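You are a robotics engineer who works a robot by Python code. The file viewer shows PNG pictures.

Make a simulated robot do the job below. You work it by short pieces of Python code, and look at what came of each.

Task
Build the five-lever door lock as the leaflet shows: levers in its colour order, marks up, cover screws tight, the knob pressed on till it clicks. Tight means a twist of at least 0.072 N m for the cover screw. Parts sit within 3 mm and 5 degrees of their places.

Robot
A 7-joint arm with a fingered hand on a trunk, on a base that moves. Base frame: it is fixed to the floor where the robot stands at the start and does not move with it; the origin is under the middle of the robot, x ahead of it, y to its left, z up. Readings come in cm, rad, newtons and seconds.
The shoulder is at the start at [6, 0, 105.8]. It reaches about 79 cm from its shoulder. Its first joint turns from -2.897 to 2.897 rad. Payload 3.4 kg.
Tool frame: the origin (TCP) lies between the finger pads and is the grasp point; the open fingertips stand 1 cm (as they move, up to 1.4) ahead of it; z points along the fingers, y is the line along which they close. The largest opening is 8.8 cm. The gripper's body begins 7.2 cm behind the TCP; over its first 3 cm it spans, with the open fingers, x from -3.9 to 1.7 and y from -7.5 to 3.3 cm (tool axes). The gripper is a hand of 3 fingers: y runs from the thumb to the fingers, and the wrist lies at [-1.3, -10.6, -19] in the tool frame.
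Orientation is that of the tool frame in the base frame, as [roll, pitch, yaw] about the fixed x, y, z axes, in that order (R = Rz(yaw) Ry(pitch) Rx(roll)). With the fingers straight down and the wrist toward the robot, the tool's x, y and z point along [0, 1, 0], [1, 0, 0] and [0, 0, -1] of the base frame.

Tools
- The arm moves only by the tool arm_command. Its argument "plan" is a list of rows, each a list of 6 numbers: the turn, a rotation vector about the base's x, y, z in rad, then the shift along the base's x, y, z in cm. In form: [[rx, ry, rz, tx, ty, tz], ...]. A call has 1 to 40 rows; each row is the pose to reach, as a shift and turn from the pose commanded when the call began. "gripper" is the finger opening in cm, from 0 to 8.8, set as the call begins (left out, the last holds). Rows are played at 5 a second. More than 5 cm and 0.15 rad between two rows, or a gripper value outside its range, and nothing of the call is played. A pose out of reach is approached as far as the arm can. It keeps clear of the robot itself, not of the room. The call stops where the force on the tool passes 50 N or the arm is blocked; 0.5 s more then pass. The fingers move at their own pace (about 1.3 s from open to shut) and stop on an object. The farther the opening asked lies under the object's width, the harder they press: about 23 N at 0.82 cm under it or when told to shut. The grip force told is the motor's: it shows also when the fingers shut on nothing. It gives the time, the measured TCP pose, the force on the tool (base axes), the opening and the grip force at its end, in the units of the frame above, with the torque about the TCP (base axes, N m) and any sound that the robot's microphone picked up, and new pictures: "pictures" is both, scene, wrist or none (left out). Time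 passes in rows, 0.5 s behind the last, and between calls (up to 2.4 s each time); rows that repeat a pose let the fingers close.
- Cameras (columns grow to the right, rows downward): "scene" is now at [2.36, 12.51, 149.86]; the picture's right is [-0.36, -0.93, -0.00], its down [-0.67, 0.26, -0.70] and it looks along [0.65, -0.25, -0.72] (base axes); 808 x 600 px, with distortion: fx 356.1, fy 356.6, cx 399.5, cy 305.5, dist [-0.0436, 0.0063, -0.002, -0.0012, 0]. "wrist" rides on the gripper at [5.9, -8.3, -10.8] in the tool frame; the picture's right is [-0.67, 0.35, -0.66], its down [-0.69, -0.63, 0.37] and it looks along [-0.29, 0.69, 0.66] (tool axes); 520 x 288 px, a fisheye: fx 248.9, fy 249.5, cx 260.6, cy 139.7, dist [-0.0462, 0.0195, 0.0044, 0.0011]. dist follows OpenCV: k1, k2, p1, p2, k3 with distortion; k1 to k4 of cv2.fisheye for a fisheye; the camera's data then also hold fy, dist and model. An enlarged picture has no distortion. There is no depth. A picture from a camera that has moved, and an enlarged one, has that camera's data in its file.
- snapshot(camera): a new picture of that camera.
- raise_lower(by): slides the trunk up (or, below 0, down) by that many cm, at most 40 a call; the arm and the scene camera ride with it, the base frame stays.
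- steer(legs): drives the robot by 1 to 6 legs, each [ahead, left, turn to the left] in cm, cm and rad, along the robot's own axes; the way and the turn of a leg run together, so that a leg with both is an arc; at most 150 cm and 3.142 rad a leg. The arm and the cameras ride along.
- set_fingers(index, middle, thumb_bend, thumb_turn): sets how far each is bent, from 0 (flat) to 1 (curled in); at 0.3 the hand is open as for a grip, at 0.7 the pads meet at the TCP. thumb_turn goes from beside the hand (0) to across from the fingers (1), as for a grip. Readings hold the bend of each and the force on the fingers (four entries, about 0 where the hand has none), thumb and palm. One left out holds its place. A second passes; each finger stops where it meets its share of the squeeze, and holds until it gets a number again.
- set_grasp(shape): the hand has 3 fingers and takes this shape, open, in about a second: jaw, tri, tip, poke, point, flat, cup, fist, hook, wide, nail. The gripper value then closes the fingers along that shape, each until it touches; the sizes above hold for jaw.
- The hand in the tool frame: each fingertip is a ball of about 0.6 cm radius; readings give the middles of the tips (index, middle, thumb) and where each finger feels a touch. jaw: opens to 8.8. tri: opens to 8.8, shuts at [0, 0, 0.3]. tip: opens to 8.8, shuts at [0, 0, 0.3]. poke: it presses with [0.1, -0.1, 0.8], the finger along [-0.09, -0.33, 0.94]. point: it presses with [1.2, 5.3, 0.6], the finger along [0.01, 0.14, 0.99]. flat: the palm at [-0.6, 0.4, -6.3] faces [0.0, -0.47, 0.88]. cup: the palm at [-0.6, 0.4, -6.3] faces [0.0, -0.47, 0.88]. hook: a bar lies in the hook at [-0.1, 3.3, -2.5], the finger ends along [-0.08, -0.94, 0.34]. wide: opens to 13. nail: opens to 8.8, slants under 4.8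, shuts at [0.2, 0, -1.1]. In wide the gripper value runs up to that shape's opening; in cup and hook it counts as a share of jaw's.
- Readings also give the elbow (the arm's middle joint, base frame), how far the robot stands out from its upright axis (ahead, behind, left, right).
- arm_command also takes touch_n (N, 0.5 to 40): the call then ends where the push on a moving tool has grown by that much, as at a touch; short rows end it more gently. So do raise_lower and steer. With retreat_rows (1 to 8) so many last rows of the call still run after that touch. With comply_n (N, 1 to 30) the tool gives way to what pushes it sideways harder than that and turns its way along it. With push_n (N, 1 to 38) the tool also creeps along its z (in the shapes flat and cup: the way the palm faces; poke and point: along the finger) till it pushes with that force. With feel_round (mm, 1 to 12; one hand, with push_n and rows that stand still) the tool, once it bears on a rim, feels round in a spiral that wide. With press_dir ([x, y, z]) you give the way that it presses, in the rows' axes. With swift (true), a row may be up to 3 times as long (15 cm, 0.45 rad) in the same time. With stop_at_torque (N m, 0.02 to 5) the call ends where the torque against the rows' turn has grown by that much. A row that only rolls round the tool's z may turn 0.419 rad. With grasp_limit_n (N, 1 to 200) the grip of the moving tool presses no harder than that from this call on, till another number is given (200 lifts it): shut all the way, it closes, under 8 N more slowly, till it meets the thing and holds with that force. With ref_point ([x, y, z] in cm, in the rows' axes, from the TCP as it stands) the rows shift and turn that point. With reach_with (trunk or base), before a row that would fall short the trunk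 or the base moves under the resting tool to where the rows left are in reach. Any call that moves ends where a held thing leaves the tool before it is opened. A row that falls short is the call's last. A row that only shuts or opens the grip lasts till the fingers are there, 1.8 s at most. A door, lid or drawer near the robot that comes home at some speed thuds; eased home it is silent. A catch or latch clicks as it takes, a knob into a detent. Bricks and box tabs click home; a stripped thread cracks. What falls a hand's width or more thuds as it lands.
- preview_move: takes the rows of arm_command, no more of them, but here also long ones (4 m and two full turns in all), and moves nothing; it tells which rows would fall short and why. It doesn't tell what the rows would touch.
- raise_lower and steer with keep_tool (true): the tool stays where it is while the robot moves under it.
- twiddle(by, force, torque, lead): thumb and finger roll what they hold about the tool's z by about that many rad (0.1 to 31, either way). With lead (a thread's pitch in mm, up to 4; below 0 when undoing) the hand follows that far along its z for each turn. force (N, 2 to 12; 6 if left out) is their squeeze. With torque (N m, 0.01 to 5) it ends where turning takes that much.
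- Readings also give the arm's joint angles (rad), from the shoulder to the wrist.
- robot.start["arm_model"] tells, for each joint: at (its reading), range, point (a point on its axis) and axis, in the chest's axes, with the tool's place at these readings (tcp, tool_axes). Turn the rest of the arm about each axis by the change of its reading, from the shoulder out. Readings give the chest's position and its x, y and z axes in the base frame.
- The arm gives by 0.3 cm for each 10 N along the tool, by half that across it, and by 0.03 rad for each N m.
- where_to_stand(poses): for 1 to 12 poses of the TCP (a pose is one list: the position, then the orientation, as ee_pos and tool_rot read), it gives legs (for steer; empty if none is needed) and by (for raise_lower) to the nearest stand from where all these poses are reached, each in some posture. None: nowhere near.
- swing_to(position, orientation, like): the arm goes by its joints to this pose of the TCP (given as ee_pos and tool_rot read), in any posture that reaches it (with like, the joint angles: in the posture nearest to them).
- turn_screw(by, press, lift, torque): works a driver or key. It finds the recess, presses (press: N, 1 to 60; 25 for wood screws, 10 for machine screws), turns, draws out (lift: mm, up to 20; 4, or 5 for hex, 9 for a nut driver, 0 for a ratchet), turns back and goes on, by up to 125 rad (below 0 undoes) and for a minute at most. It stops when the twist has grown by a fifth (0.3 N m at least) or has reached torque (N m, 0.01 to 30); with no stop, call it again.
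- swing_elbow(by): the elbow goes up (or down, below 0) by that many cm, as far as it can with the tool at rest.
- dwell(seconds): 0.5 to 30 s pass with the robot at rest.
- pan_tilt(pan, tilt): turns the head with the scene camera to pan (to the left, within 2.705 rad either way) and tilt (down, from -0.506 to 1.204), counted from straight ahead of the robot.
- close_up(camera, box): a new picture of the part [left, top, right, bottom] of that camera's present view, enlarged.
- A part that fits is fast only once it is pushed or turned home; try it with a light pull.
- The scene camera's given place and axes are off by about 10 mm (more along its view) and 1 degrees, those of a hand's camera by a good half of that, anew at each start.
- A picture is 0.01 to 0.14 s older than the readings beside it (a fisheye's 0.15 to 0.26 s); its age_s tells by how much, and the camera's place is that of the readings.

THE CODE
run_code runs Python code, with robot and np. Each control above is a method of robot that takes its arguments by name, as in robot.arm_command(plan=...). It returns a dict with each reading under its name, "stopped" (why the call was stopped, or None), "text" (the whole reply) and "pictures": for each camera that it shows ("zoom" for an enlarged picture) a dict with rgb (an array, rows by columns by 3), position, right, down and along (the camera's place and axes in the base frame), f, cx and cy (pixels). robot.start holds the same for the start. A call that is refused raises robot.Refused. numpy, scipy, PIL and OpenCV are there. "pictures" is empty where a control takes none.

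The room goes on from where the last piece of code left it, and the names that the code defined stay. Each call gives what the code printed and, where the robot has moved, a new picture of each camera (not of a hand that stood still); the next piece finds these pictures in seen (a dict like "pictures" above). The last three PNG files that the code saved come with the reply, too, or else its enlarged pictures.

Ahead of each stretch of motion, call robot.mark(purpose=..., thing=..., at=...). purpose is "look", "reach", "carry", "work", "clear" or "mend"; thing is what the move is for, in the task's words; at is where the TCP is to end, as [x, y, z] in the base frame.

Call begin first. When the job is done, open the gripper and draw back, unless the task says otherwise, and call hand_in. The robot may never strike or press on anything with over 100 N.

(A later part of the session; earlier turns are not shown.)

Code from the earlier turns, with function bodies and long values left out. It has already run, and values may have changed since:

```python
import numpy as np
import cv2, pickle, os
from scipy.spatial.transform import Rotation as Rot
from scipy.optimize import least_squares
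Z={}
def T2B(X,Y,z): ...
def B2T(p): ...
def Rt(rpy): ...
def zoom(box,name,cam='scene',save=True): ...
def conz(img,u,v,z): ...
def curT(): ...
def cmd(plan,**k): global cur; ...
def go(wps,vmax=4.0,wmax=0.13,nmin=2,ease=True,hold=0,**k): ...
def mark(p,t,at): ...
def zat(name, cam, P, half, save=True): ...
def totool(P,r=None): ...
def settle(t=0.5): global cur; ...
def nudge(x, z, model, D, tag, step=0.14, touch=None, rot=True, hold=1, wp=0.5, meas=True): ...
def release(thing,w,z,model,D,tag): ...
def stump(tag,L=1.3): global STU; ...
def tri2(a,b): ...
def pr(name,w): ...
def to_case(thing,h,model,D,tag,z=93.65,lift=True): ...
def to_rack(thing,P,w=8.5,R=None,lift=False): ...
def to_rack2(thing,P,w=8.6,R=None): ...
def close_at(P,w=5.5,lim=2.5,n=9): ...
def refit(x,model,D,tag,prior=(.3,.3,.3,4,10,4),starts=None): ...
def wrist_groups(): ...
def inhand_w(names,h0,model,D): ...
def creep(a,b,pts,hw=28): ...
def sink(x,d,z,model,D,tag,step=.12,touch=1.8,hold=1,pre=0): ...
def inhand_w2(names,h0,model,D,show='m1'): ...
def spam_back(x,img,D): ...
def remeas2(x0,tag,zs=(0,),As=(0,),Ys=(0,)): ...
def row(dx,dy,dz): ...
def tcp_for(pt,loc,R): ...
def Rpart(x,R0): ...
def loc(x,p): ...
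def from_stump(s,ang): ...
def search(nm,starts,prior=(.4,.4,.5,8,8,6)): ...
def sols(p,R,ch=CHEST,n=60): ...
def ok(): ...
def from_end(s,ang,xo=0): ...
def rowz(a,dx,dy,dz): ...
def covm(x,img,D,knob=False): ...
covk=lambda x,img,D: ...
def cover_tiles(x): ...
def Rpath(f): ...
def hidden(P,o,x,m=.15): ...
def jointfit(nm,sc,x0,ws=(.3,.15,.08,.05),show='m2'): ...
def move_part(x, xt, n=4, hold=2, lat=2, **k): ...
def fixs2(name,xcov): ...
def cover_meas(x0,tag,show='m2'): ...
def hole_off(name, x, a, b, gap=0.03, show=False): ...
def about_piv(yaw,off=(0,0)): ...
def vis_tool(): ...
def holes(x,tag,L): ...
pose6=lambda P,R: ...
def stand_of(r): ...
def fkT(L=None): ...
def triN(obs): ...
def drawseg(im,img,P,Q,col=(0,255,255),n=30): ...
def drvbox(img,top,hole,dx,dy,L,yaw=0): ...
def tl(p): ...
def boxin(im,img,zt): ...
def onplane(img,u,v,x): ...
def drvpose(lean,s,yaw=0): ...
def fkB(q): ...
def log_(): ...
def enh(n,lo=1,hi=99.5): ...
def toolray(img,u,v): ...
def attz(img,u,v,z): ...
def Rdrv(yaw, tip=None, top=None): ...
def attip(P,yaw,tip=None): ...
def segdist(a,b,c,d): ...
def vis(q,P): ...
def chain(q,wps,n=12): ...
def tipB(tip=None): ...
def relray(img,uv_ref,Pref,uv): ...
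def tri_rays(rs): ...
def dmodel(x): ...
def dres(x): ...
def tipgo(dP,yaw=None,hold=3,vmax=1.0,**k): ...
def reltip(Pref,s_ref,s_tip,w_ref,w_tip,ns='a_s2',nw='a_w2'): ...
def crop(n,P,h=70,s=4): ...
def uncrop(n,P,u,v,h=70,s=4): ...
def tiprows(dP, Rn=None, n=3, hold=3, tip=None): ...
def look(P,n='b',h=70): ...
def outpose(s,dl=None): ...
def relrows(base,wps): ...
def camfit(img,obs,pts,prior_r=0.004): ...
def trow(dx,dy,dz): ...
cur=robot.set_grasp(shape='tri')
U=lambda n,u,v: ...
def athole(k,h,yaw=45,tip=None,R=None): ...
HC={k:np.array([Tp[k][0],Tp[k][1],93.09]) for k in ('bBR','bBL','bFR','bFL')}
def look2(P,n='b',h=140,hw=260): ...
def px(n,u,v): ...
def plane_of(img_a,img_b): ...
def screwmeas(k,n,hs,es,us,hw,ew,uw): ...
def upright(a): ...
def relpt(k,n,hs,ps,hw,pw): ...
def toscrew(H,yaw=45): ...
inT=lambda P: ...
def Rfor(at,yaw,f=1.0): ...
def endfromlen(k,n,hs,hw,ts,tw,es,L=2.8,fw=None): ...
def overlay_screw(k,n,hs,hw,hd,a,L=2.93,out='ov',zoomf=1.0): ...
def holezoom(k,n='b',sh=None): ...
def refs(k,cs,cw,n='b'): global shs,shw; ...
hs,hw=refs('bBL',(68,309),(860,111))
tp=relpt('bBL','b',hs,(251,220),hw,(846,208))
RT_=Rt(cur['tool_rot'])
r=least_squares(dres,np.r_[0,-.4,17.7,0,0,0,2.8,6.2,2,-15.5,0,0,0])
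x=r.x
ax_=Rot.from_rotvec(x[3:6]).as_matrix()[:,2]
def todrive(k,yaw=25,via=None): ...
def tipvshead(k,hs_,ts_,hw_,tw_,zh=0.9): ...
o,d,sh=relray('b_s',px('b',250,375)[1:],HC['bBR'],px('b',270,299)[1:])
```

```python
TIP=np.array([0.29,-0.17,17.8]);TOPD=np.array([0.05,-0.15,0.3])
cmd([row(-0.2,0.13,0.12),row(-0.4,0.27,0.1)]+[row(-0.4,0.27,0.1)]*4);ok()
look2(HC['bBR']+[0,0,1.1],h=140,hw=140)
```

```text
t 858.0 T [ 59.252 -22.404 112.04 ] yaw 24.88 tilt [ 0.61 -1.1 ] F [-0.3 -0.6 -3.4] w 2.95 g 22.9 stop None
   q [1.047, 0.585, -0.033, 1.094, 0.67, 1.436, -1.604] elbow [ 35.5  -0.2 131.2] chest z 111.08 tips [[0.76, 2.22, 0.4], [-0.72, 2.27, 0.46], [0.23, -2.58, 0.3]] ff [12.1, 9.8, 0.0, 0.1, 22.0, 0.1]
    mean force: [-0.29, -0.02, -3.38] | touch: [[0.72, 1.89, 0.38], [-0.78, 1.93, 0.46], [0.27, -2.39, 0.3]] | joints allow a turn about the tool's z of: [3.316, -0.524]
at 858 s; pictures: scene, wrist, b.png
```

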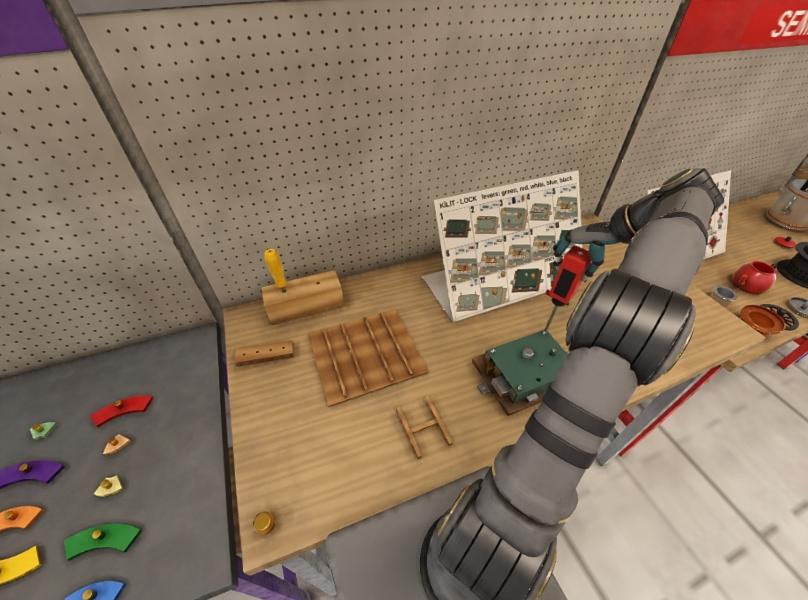

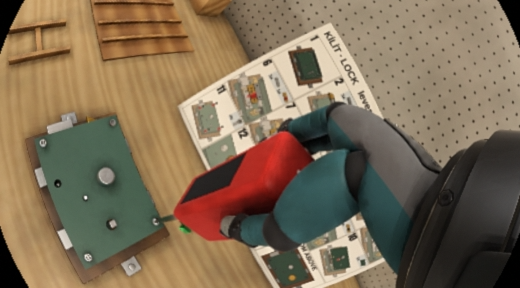

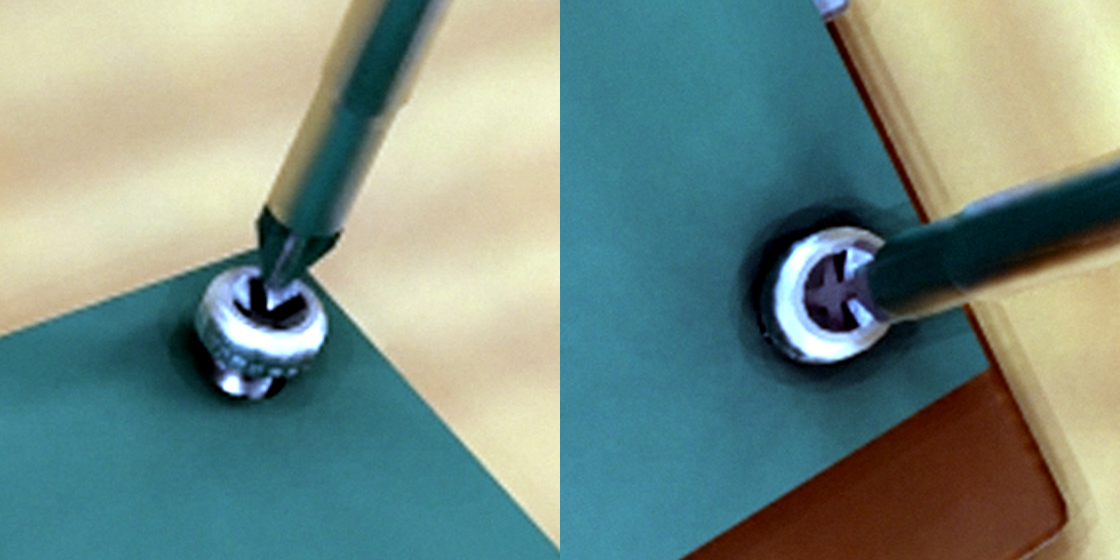

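```python
TQ={}
def drive(k,dx=0,dy=0,dz=-0.35,n0=17):
    mark('work','cover screw',curT()+[0,0,dz-0.5]);z0=fkT()[2];h=[]
    cmd([row(dx,dy,dz*0.55),row(dx,dy,dz)]+[row(dx,dy,dz)]*n0,push_n=11.5)
    for i in range(7):
        tz=cur['wrist_torque'][2];h.append((cur['time_s'],round(fkT()[2]-z0,2),tz))
        if tz>=0.10 or cur['stopped']: break
        cmd([[0.]*6]*2,push_n=11.5)
    cmd([row(0,0,z) for z in (0.6,1.3,1.9)]);TQ[k]=h;print(h)
    look2(HC[k]+[0,0,0.8],h=140,hw=140)
drive('bBR',-0.04,0.04)
```

```text
t 862.0 T [ 59.305 -22.412 111.22 ] yaw 24.83 tilt [ 0.86 -1.24] F [-0.1  0.3  7.8] w 2.99 g 22.7 stop None
   q [1.047, 0.581, -0.031, 1.129, 0.674, 1.408, -1.625] elbow [ 35.2  -0.1 131.2] chest z 111.06 tips [[0.76, 2.22, 0.4], [-0.78, 2.32, 0.31], [0.23, -2.58, 0.3]] ff [12.7, 11.3, 0.1, 0.0, 23.9, 0.0]
    mean force: [-0.08, 0.24, 7.52] | touch: [[0.69, 1.94, 0.42], [-0.74, 2.03, 0.27], [0.17, -2.31, 0.27]] | joints allow a turn about the tool's z of: [3.316, -0.524]
t 862.9 T [ 59.207 -22.261 111.07 ] yaw 24.83 tilt [ 0.86 -1.24] F [-0.2  0.1  7.6] w 2.99 g 22.6 stop None
   q [1.047, 0.579, -0.031, 1.133, 0.674, 1.405, -1.627] elbow [ 35.   -0.1 130.9] chest z 111.05 tips [[0.76, 2.22, 0.4], [-0.78, 2.32, 0.31], [0.23, -2.58, 0.3]] ff [12.8, 11.1, 0.2, 0.1, 24.0, 0.0]
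    mean force: [-0.08, 0.26, 6.86] | touch: [[0.67, 1.9, 0.47], [-0.79, 1.97, 0.2], [0.14, -2.32, 0.36]] | joints allow a turn about the tool's z of: [3.316, -0.524]
t 863.8 T [ 59.306 -22.371 111.1  ] yaw 24.83 tilt [ 0.86 -1.24] F [0.2 0.4 7. ] w 2.99 g 23.3 stop None
   q [1.047, 0.579, -0.031, 1.136, 0.674, 1.403, -1.628] elbow [ 35.   -0.1 130.9] chest z 111.06 tips [[0.76, 2.22, 0.4], [-0.78, 2.32, 0.31], [0.23, -2.58, 0.3]] ff [12.8, 11.1, 0.0, 0.0, 23.9, 0.1]
    mean force: [0.01, 0.44, 6.79] | touch: [[0.73, 1.87, 0.38], [-0.82, 2.03, 0.29], [0.14, -2.26, 0.31]] | joints allow a turn about the tool's z of: [3.316, -0.524]
t 864.5 T [ 59.233 -22.327 110.99 ] yaw 25.11 tilt [ 0.85 -1.19] F [ 0.1 -0.2  7.4] w 3.0 g 23.4 stop None
   q [1.047, 0.581, -0.03, 1.138, 0.674, 1.403, -1.632] elbow [ 35.4  -0.2 131. ] chest z 111.06 tips [[0.76, 2.22, 0.4], [-0.8, 2.44, 0.31], [-0.22, -2.58, 0.19]] ff [11.6, 13.1, 0.0, 0.0, 24.6, 0.1]
    mean force: [0.29, 0.79, 5.92] | touch: [[0.66, 1.9, 0.47], [-0.72, 2.09, 0.33], [-0.25, -2.21, 0.23]] | joints allow a turn about the tool's z of: [3.316, -0.524]
t 865.7 T [ 59.323 -22.315 112.24 ] yaw 25.00 tilt [ 0.54 -0.95] F [-0.3  0.2 -3.2] w 2.93 g 22.9 stop None
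   q [1.047, 0.581, -0.031, 1.089, 0.668, 1.442, -1.599] elbow [ 35.4  -0.2 131. ] chest z 111.16 tips [[0.76, 2.36, 0.38], [-0.87, 2.15, 0.38], [0.48, -2.57, 0.33]] ff [12.7, 9.1, 0.0, 0.1, 21.8, 0.0]
    touch: [[0.67, 1.99, 0.34], [-0.79, 1.91, 0.42], [0.51, -2.3, 0.29]] | joints allow a turn about the tool's z of: [3.316, -0.524]
[(862.0, np.float64(-0.88), 0.01), (862.9, np.float64(-0.91), 0.0), (863.8, np.float64(-1.01), 0.01), (864.5, np.float64(-1.17), 0.18)]
at 866 s; pictures: scene, wrist, b.png
```

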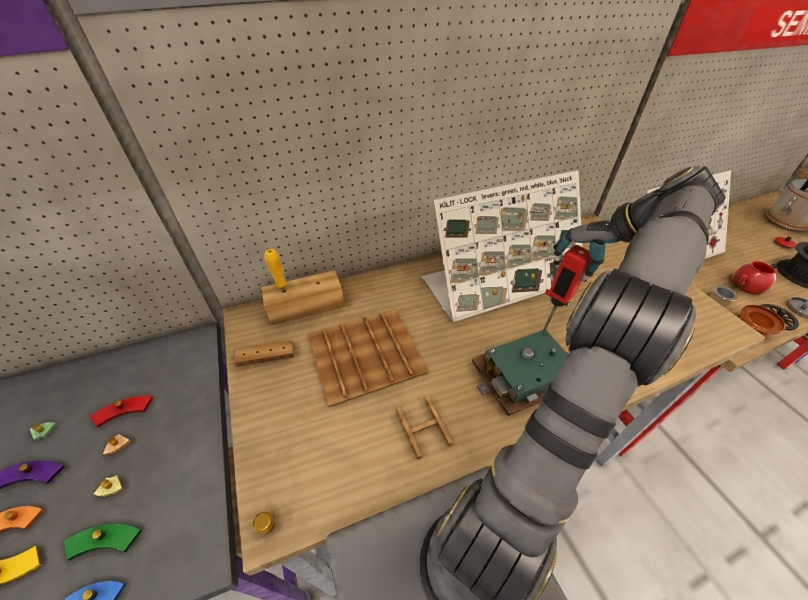

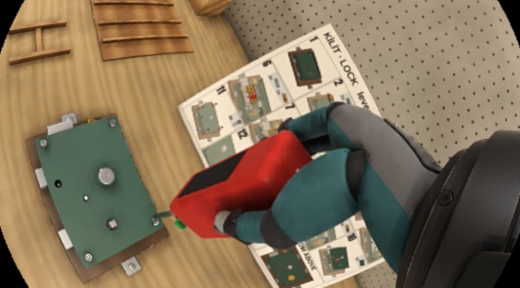

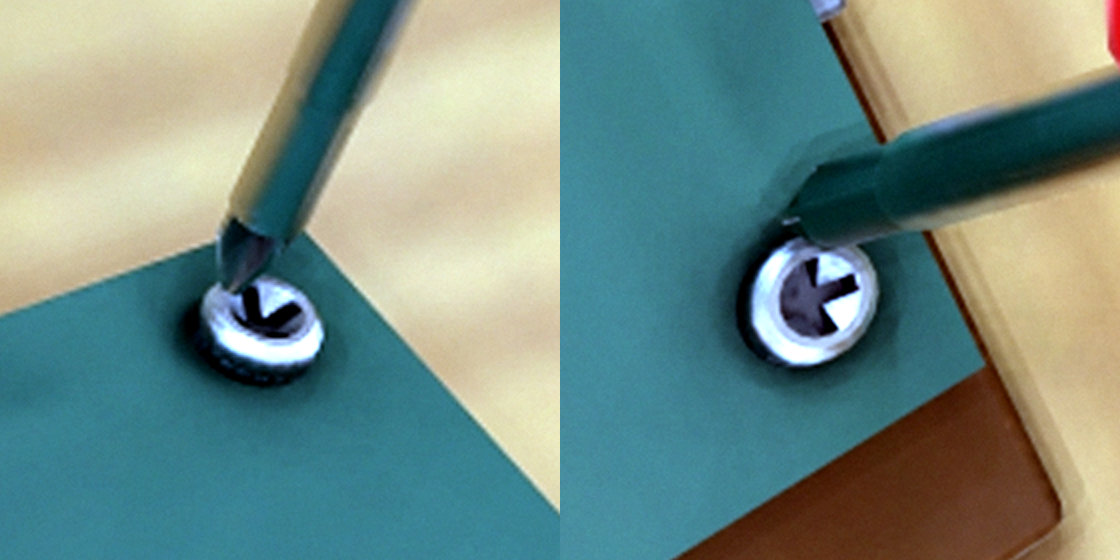

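```python
dv,tl_=tipvshead('bBR',(270,311),(232,289),(820,297),(790,213),zh=0.45)
TIP=np.array([0.6,-0.2,17.7]);TOPD=np.array([0.2,-0.17,0.3])
def todrive(k,yaw=25,via=None):
    p=tipB();Pk=HC[k]+[0.03,0.03,1.6];m=(p+Pk)/2;m[2]=95.9
    wp=[attip(p+[0,0,0.9],yaw),attip(m if via is None else via,yaw),attip(Pk,yaw)];pr('d',wp)
    mark('reach','cover screw',wp[-1][0]);go(wp,vmax=2.5,hold=3);ok();settle(0.5)
    look2(HC[k]+[0,0,1.1],h=140,hw=140);print(tipB()-HC[k])
todrive('bFR',via=(54.4,-23.0,95.9))
```

```text
tip-head [-0.155  0.699  0.712] [0.029, 0.029] tool [ 0.69 -0.01 18.  ] shifts [0.07 0.04 0.01] [0.09 0.1  0.02]
d every row is in reach
t 867.6 T [ 49.562 -22.934 112.53 ] yaw 25.00 tilt [ 0.54 -0.95] F [-1.1 -0.4 -2.8] w 2.98 g 23.3 stop None
   q [1.208, 0.422, -0.075, 1.323, 0.675, 1.506, -1.806] elbow [ 31.4   1.7 133.5] chest z 111.16 tips [[0.86, 2.27, 0.24], [-0.85, 2.3, 0.42], [0.24, -2.69, 0.25]] ff [12.2, 10.9, 0.1, 0.1, 23.0, 0.0]
    mean force: [0.0, 0.08, -3.65] | touch: [[0.82, 1.9, 0.24], [-0.77, 2.0, 0.4], [0.22, -2.17, 0.34]] | joints allow a turn about the tool's z of: [3.665, -0.698]
t 868.1 T [ 49.569 -22.922 112.51 ] yaw 25.00 tilt [ 0.54 -0.95] F [ 0.3 -0.  -3. ] w 2.98 g 23.0 stop None
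   q [1.208, 0.422, -0.073, 1.323, 0.674, 1.506, -1.806] elbow [ 31.4   1.7 133.5] chest z 111.16 tips [[0.86, 2.27, 0.24], [-0.85, 2.3, 0.42], [0.24, -2.69, 0.25]] ff [12.1, 10.9, 0.1, 0.1, 23.1, 0.0]
    mean force: [0.09, -0.08, -3.4] | touch: [[0.72, 1.81, 0.34], [-0.82, 1.98, 0.37], [0.22, -2.2, 0.29]]
[-0.096 -0.135  1.711]
at 868 s; pictures: scene, wrist, b.png
```

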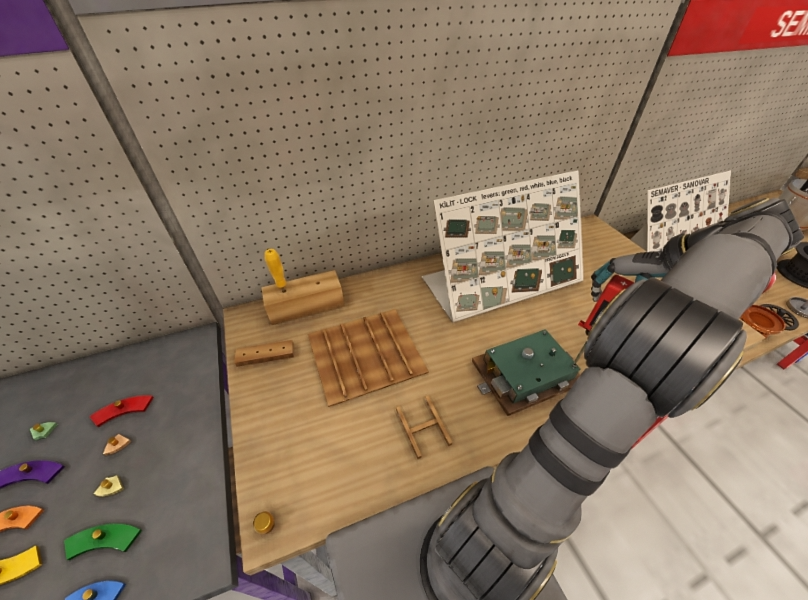

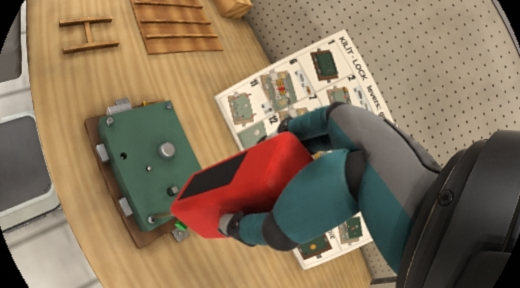

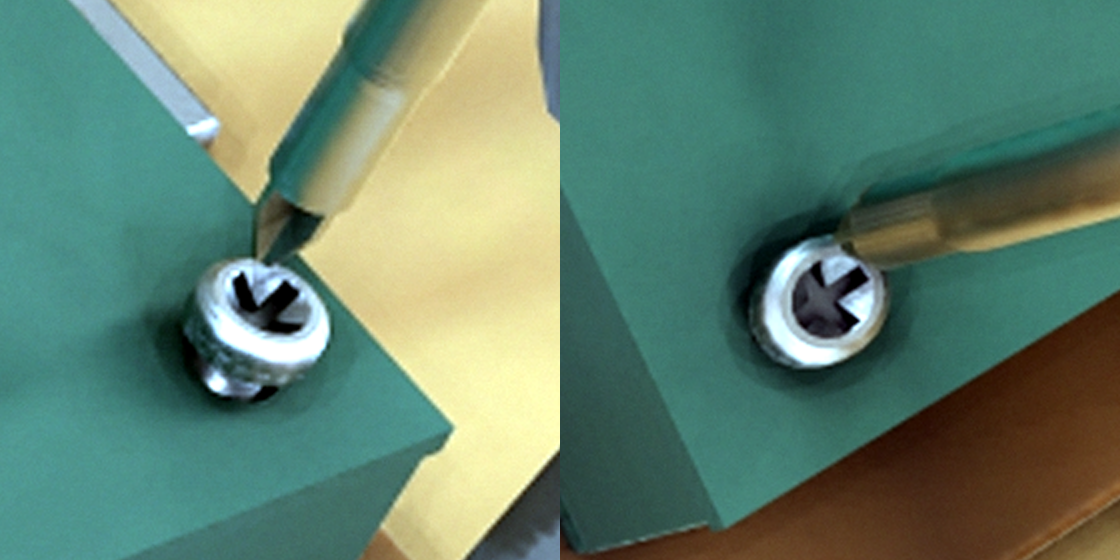

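```python
dv,tl_=tipvshead('bFR',(268,297),(264,260),(832,297),(838,238))
o,d,sh=relray('b_s',px('b',240,373)[1:],HC['bFR'],px('b',268,297)[1:]);print('head vs hole (z .9)',B2T(o+d*(93.99-o[2])/d[2])-HC['bFR'])
```

```text
tip-head [-0.049  0.401  0.736] [0.001, 0.001] tool [ 0.99  0.01 17.78] shifts [0.05 0.02 0.01] [0.07 0.12 0.02]
head vs hole (z .9) [0.069 0.082 0.9  ]
at 868 s; pictures: none, as the robot has not moved
```

```python
TIP=np.array([0.99,0.0,17.78]);TOPD=np.array([0.2,-0.17,0.3])
cmd([row(0.02,-0.22,-0.2),row(0.04,-0.4,-0.5)]+[row(0.04,-0.4,-0.5)]*4);ok()
look2(HC['bFR']+[0,0,1.1],h=140,hw=140)
```

```text
t 869.4 T [ 49.588 -23.381 111.99 ] yaw 24.94 tilt [ 0.44 -1.44] F [ 0.  -0.1 -2.8] w 2.98 g 23.3 stop None
   q [1.208, 0.438, -0.075, 1.316, 0.672, 1.494, -1.815] elbow [ 31.7   1.5 133.2] chest z 111.16 tips [[0.79, 2.23, 0.26], [-0.85, 2.3, 0.42], [0.24, -2.69, 0.25]] ff [12.1, 11.1, 0.1, 0.0, 23.0, 0.0]
    mean force: [0.18, -0.12, -2.89] | touch: [[0.75, 1.85, 0.31], [-0.81, 2.04, 0.37], [0.2, -2.24, 0.23]] | joints allow a turn about the tool's z of: [3.665, -0.698]
at 869 s; pictures: scene, wrist, b.png
```

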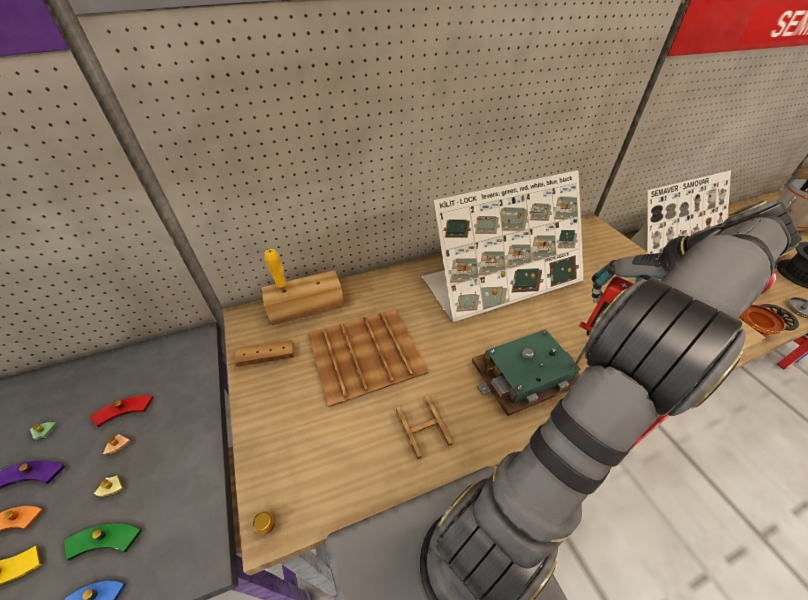

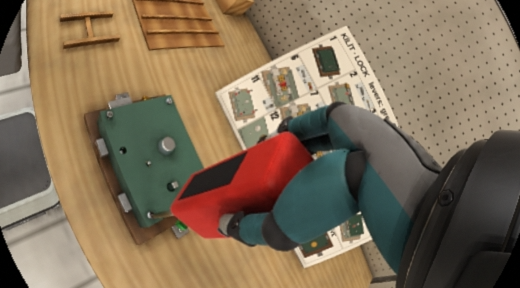

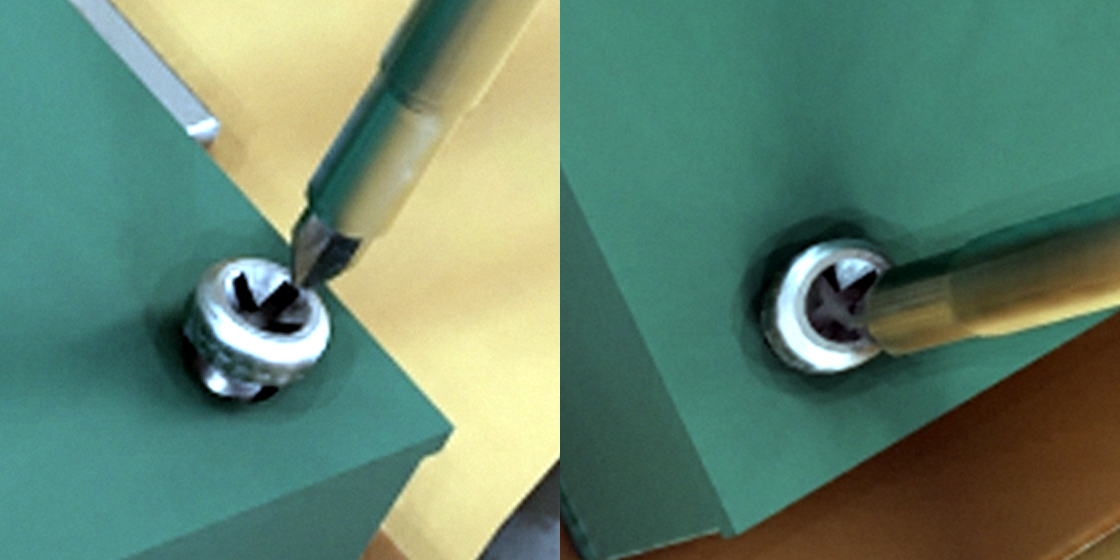

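```python
dv,tl_=tipvshead('bFR',(268,297),(301,283),(846,301),(860,322))
drive('bFR',float(np.clip(-dv[0]*0.7,-.1,.1)),float(np.clip(-dv[1]*0.65,-.15,.15)),dz=-0.5,n0=25)
```

```text
tip-head [-0.046 -0.172  0.163] [0.013, 0.013] tool [ 0.93  0.07 17.81] shifts [0.05 0.02 0.01] [ 0.01  0.19 -0.01]
t 875.1 T [ 49.67  -23.083 110.85 ] yaw 25.00 tilt [ 0.57 -1.44] F [0.1 0.  5.8] w 3.15 g 23.0 stop None
   q [1.206, 0.436, -0.073, 1.353, 0.675, 1.463, -1.838] elbow [ 31.7   1.5 133.4] chest z 111.09 tips [[0.67, 2.08, 0.31], [-0.81, 2.3, 0.27], [0.02, -2.58, 0.21]] ff [12.0, 11.9, 0.0, 0.0, 24.1, 0.1]
    mean force: [-0.23, -0.32, 8.06] | touch: [[0.63, 1.93, 0.29], [-0.8, 1.93, 0.43], [0.09, -2.28, 0.2]] | joints allow a turn about the tool's z of: [1.396, -0.873]
t 876.0 T [ 49.68  -23.081 110.81 ] yaw 25.17 tilt [ 0.65 -1.47] F [ 1.  -0.6  8. ] w 3.06 g 23.0 stop None
   q [1.206, 0.438, -0.073, 1.353, 0.675, 1.464, -1.841] elbow [ 31.5   1.3 133.3] chest z 111.1 tips [[0.82, 2.12, 0.33], [-0.83, 2.31, 0.38], [-0.01, -2.7, 0.25]] ff [11.0, 13.4, 0.0, 0.1, 24.5, 0.0]
    mean force: [-0.18, -0.15, 6.86] | touch: [[0.66, 1.84, 0.33], [-0.77, 2.07, 0.44], [-0.05, -2.32, 0.2]] | joints allow a turn about the tool's z of: [1.396, -0.873]
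t 877.2 T [ 49.751 -23.29  112.29 ] yaw 25.00 tilt [ 0.44 -1.44] F [-0.6 -0.1 -3.5] w 2.99 g 23.3 stop None
   q [1.206, 0.433, -0.075, 1.311, 0.672, 1.499, -1.81] elbow [ 31.4   1.5 133.2] chest z 111.07 tips [[0.66, 2.24, 0.44], [-0.83, 2.31, 0.38], [0.26, -2.54, 0.29]] ff [12.1, 11.2, 0.0, 0.0, 23.2, 0.1]
    touch: [[0.79, 2.01, 0.41], [-0.76, 2.05, 0.42], [0.3, -2.21, 0.33]] | joints allow a turn about the tool's z of: [3.665, -0.698]
[(875.1, np.float64(-1.05), 0.06), (876.0, np.float64(-1.14), 0.3)]
at 877 s; pictures: scene, wrist, b.png
```

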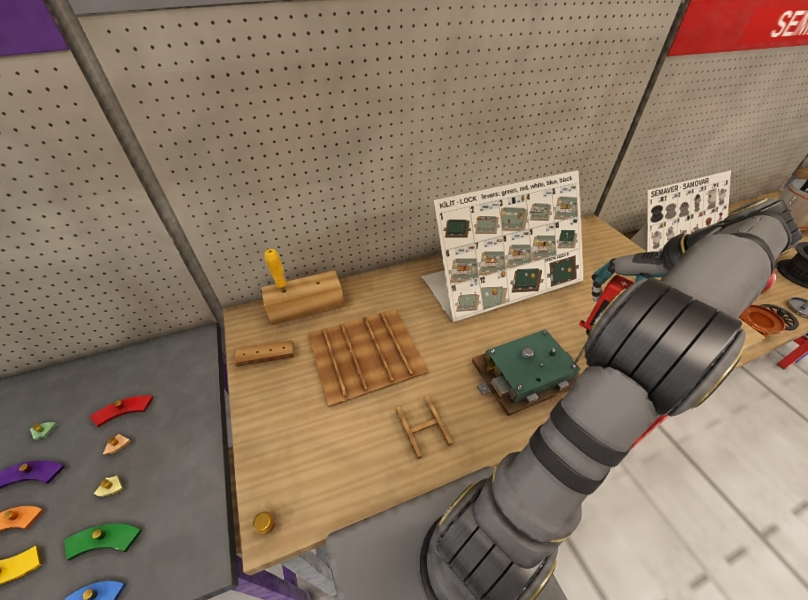

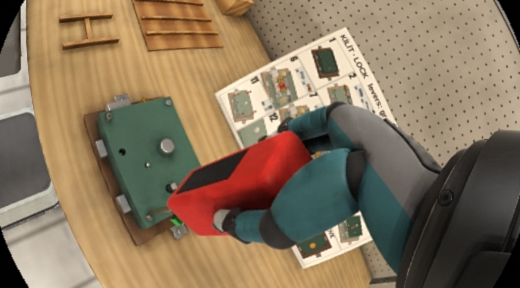

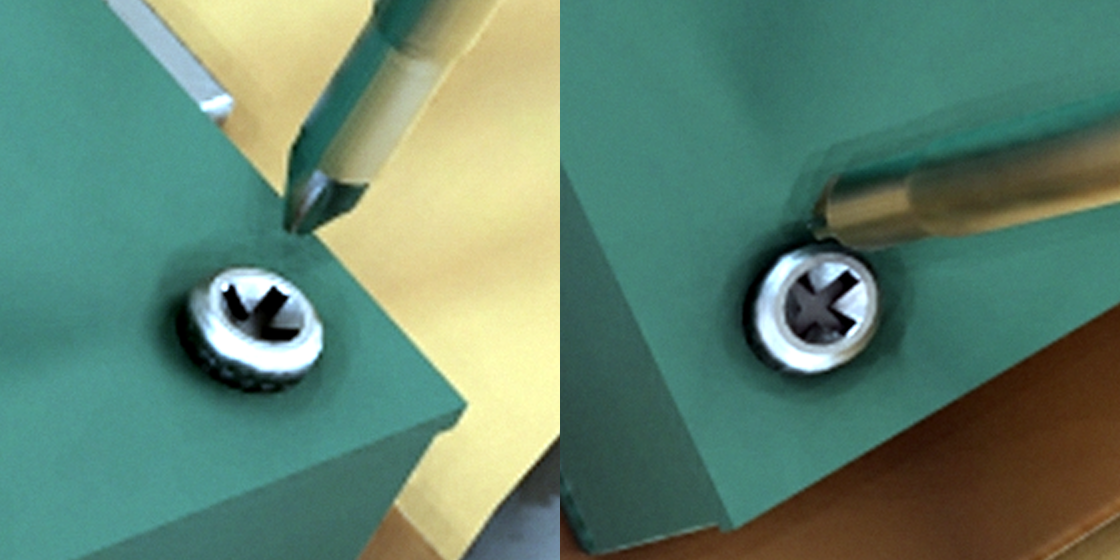

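```python
import inspect
print(TIP,TOPD)
print(tipvshead('bFR',(264,305),(296,231),(822,299),(820,215),zh=0.45))
```

```text
[ 0.99  0.   17.78] [ 0.2  -0.17  0.3 ]
tip-head [-0.276  0.626  1.579] [0.024, 0.024] tool [ 1.83 -0.03 17.15] shifts [ 0.04  0.04 -0.02] [0.09 0.11 0.02]
(array([-0.276,  0.626,  1.579]), array([ 1.829, -0.031, 17.152]))
at 877 s; pictures: none, as the robot has not moved
```

```python
print({k:cur[k] for k in cur if k not in('text','pictures')})
s=robot.snapshot(camera='scene');w=robot.snapshot(camera='wrist')
from PIL import Image
a=s['pictures']['scene']['rgb'];b=w['pictures']['wrist']['rgb']
Image.fromarray(a).save('sc.png');Image.fromarray(cv2.resize(b,None,fx=2,fy=2,interpolation=cv2.INTER_CUBIC)).save('wr.png')
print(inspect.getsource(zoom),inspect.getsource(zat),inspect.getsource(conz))
```

```text
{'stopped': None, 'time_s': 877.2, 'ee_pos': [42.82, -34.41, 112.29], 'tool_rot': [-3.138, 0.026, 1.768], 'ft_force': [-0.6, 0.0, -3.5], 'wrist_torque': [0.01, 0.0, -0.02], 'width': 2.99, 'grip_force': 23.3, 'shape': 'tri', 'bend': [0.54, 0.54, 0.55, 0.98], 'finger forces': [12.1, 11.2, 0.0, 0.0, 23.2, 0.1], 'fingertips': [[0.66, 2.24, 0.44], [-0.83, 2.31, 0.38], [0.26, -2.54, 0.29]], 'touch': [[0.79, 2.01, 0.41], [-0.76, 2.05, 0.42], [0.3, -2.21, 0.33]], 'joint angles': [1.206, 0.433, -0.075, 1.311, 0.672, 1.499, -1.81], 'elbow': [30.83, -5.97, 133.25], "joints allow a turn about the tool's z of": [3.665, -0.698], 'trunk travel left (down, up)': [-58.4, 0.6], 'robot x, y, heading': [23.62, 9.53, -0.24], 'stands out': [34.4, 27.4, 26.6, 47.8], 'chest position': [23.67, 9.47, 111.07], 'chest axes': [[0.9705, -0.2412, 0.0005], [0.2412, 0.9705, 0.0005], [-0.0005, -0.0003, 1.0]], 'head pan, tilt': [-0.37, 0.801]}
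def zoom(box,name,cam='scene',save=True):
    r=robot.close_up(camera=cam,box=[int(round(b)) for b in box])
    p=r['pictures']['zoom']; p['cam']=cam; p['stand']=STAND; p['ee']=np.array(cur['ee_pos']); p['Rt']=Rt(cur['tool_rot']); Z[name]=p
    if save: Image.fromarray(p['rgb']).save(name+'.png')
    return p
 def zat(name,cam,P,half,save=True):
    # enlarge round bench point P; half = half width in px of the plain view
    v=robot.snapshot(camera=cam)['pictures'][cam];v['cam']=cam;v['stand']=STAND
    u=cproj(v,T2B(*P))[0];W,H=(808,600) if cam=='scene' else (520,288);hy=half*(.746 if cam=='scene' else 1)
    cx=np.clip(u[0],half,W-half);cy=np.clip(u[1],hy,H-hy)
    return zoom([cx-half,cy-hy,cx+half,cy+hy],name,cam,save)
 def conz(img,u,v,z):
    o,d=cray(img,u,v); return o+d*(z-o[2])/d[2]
at 877 s; pictures: sc.png, wr.png
```

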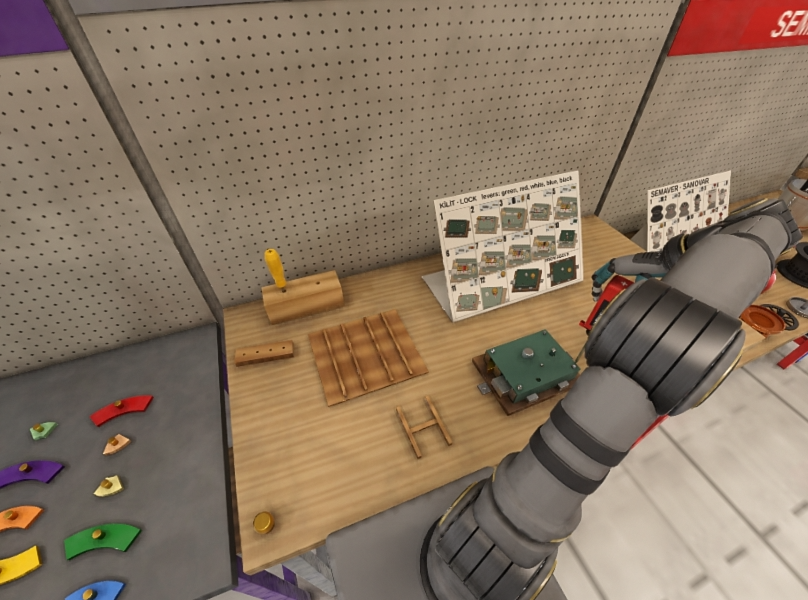

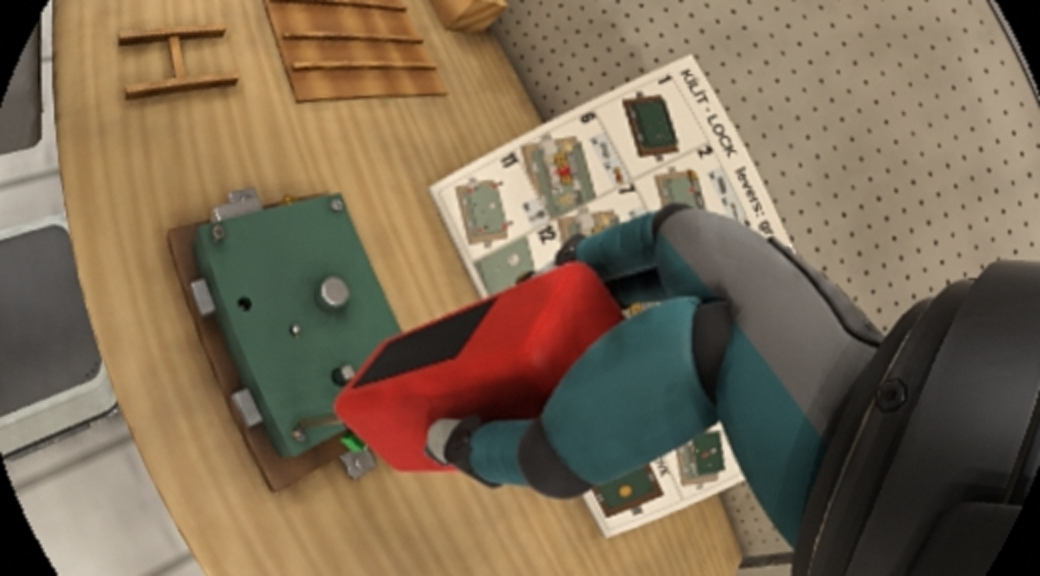

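```python
zoom([130,110,330,260],'w_drv7','wrist');zoom([560,250,680,400],'s_drv7','scene');zoom([130,190,190,250],'w_tip7','wrist')
print([ (k) for k in Z.keys()][-30:])
```

```text
['w_drv4', 'w_drv5', 'w_tip5', 'w_tip5z', 'w_top5z', 'a_s', 'a_w', 'a_s2', 'a_w2', 'a_s3', 'a_w3', 'a_s4', 'b_s', 'b_w', 'b_blk', 'lfA', 'lfB', 'b1_w', 'b2_w', 'w_tip6', 'blkw', 'blks', 'blks2', 'tmp_s', 'hdw', 'drv4', 'tz', 'w_drv7', 's_drv7', 'w_tip7']
at 877 s; pictures: w_drv7.png, s_drv7.png, w_tip7.png
```

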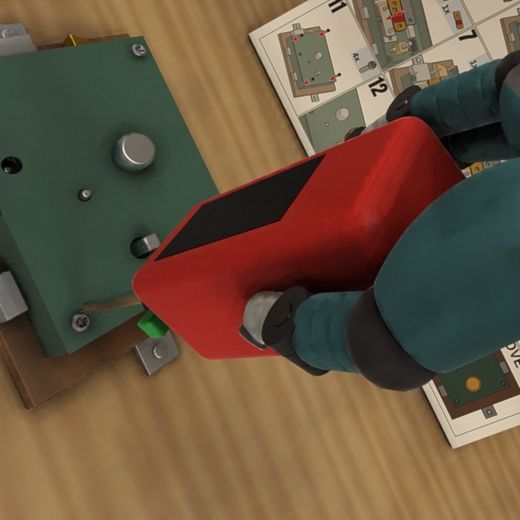

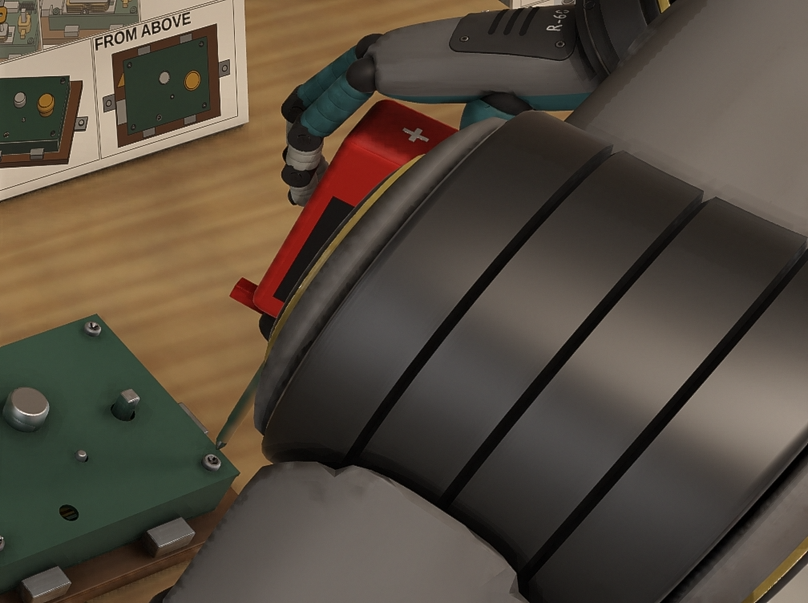

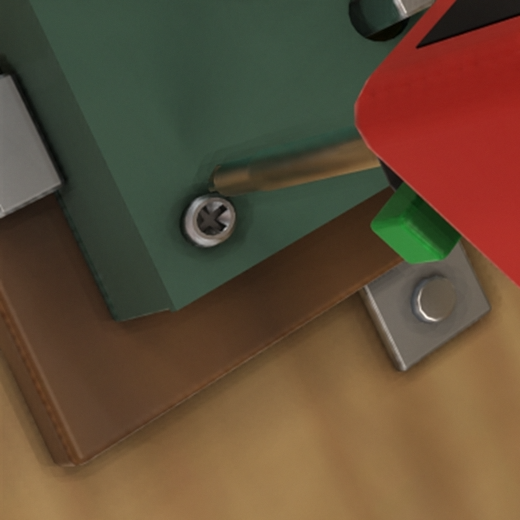

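```python
for z in (17.0,17.3,17.6,17.8): print(z,attz('w_tip7',211,181,z).round(2))
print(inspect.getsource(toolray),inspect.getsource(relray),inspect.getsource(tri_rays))
for n in ['w_drv4','w_drv5','w_tip5','w_tip5z','w_top5z','w_tip6','drv4']:
    print(n,Z[n]['rgb'].shape,Z[n]['f'],Z[n]['cx'],Z[n]['cy'],Z[n]['ee'])
Image.fromarray(np.hstack([Z['w_drv5']['rgb'],Z['w_drv7']['rgb'],Z['w_tip6']['rgb']])).save('cmp.png')
Image.fromarray(np.hstack([enh('b_s')[:520,:],enh('b_w')[:520]])).save('cmp2.png')
```

```text
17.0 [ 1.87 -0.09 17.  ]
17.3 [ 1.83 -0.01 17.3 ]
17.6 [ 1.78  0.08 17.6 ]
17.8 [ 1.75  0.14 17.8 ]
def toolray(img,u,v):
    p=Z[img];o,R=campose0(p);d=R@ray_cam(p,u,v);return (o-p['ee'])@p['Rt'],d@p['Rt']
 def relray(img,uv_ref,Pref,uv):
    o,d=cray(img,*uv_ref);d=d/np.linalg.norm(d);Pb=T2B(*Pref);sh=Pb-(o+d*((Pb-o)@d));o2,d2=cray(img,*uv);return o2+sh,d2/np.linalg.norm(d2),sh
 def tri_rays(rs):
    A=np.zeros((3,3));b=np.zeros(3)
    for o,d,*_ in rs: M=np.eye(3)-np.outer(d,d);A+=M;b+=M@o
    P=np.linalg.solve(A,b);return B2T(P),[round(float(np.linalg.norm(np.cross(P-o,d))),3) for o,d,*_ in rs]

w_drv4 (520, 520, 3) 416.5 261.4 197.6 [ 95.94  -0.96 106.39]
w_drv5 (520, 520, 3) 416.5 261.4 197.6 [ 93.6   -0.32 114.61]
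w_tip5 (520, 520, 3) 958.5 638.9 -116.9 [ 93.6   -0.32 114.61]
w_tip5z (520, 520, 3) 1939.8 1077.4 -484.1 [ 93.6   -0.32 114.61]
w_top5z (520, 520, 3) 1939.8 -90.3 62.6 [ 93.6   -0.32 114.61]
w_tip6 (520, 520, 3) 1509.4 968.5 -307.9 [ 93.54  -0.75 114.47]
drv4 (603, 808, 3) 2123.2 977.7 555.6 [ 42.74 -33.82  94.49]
at 877 s; pictures: cmp.png, cmp2.png
```

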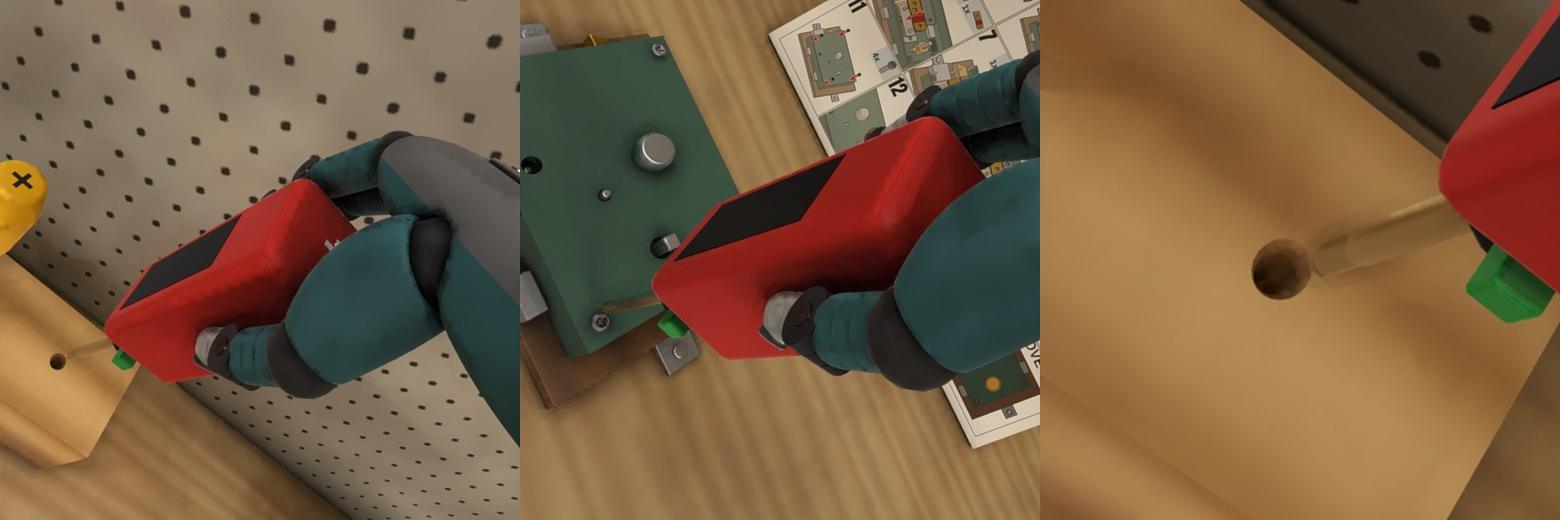

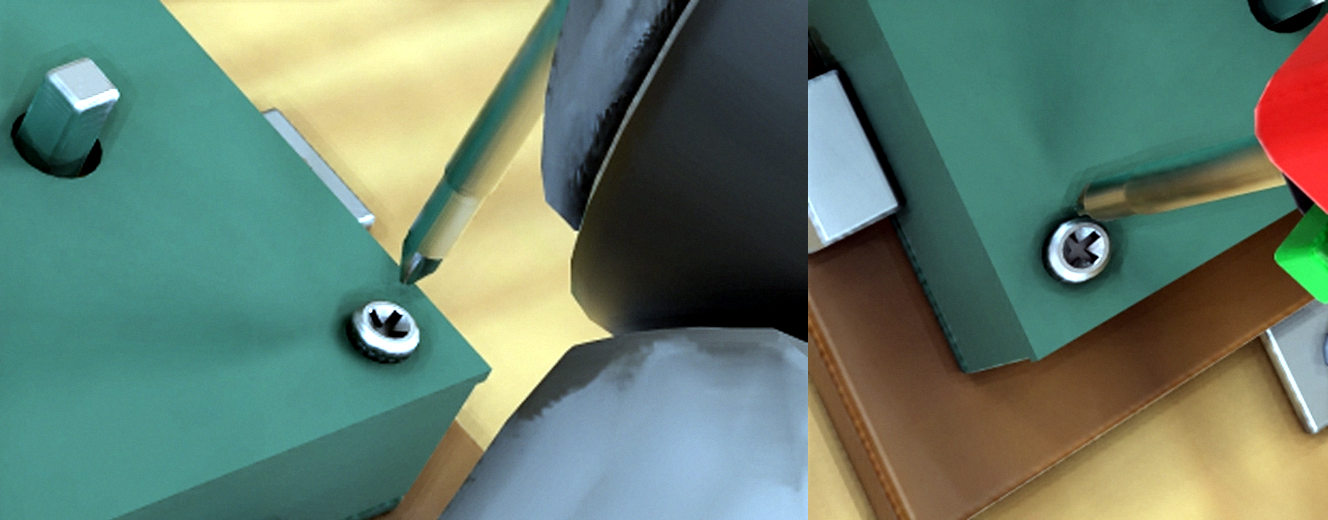

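```python
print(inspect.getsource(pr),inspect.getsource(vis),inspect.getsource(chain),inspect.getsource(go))
TIP=np.array([1.8,0.06,17.5])
print(tipB()-HC['bFR'])
for yaw in (5,15,25,35,45,55):
    pr('y%d'%yaw,[attip(tipB()+[0,0,0.9],25),attip((49.4,-15.7,95.9),(25+yaw)/2),attip(HC['bFL']+[0.03,0.03,1.6],yaw)])
```

```text
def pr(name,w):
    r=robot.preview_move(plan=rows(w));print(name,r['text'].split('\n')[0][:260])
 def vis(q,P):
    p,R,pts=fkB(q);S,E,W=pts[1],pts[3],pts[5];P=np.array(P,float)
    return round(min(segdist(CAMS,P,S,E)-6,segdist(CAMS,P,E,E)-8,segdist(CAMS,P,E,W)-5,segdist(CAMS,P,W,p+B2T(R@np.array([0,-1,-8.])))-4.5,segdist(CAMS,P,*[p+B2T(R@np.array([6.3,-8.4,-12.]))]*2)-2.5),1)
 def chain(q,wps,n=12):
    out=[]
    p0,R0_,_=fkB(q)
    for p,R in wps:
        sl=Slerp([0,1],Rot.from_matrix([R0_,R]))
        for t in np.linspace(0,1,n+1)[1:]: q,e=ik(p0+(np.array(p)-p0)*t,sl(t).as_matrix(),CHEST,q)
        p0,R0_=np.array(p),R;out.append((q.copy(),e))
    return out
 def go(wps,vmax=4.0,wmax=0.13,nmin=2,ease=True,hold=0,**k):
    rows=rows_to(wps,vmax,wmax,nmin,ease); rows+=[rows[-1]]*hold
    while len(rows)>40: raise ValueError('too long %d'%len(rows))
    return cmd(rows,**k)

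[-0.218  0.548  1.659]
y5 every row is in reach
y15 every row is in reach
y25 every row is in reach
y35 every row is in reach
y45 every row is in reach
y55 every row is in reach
at 877 s; pictures: scene, wrist
```

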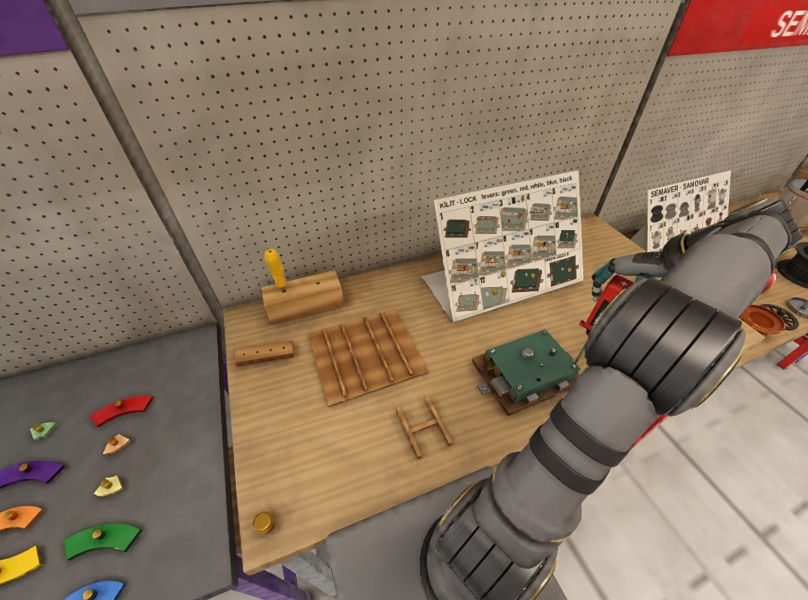

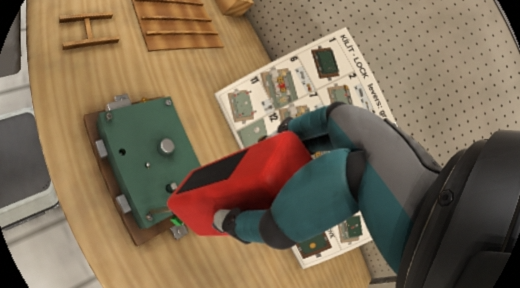

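```python
q=np.array(cur['joint angles'])
for yaw in (-15,5,15,25,35,45,55,65):
    o=chain(q,[attip((49.4,-15.7,95.9),(25+yaw)/2),attip(HC['bFL']+[0.03,0.03,1.6],yaw)])
    print(yaw,o[-1][0].round(2),np.round(o[-1][1],3),vis(o[-1][0],HC['bFL']+[0,0,1.2]))
print(vis(q,HC['bFR']+[0,0,1.2]))
```

```text
-15 [ 1.14 -0.39  0.1   2.23  0.56  0.84 -1.08] 0.0 -1.4
5 [ 1.11 -0.27  0.02  2.14  0.65  1.03 -1.49] 0.0 -2.6
15 [ 1.11 -0.21 -0.    2.08  0.67  1.14 -1.65] 0.0 -3.3
25 [ 1.11 -0.14 -0.01  2.01  0.67  1.25 -1.8 ] 0.0 -3.6
35 [ 1.12 -0.07 -0.    1.94  0.66  1.35 -1.94] 0.0 -3.4
45 [ 1.12 -0.01  0.01  1.87  0.63  1.45 -2.06] 0.0 -2.9
55 [ 1.12  0.06  0.03  1.8   0.59  1.54 -2.18] 0.0 -2.2
65 [ 1.12  0.11  0.06  1.73  0.55  1.63 -2.29] 0.0 -1.5
-1.8
at 877 s; pictures: none, as the robot has not moved
```

```python
todrive('bFL',yaw=25,via=(49.35,-15.7,95.7))
```

```text
d every row is in reach
t 879.4 T [ 49.672  -8.693 112.17 ] yaw 24.88 tilt [ 1.74 -4.93] F [-0.2 -0.5 -3.8] w 3.04 g 22.9 stop None
   q [1.096, -0.138, -0.023, 2.012, 0.672, 1.248, -1.803] elbow [ 26.7  15.1 137.3] chest z 111.16 tips [[0.66, 2.24, 0.44], [-0.83, 2.31, 0.38], [0.08, -2.49, 0.29]] ff [11.9, 10.9, 0.0, 0.1, 22.7, 0.1]
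    mean force: [-0.25, 0.09, -2.89] | touch: [[0.72, 2.02, 0.36], [-0.81, 2.03, 0.35], [0.01, -2.19, 0.38]] | joints allow a turn about the tool's z of: [4.014, -1.92]
t 879.9 T [ 49.672  -8.693 112.16 ] yaw 24.88 tilt [ 1.74 -4.93] F [-0.1  0.4 -3.5] w 3.04 g 23.0 stop None
   q [1.096, -0.138, -0.023, 2.012, 0.672, 1.248, -1.803] elbow [ 26.7  15.1 137.3] chest z 111.16 tips [[0.66, 2.24, 0.44], [-0.83, 2.31, 0.38], [0.08, -2.49, 0.29]] ff [11.9, 10.7, 0.1, 0.0, 22.6, 0.0]
    mean force: [0.14, 0.17, -2.74] | touch: [[0.68, 2.0, 0.38], [-0.78, 2.06, 0.39], [0.23, -2.17, 0.32]]
[0.097 0.278 1.479]
at 880 s; pictures: scene, wrist, b.png
```

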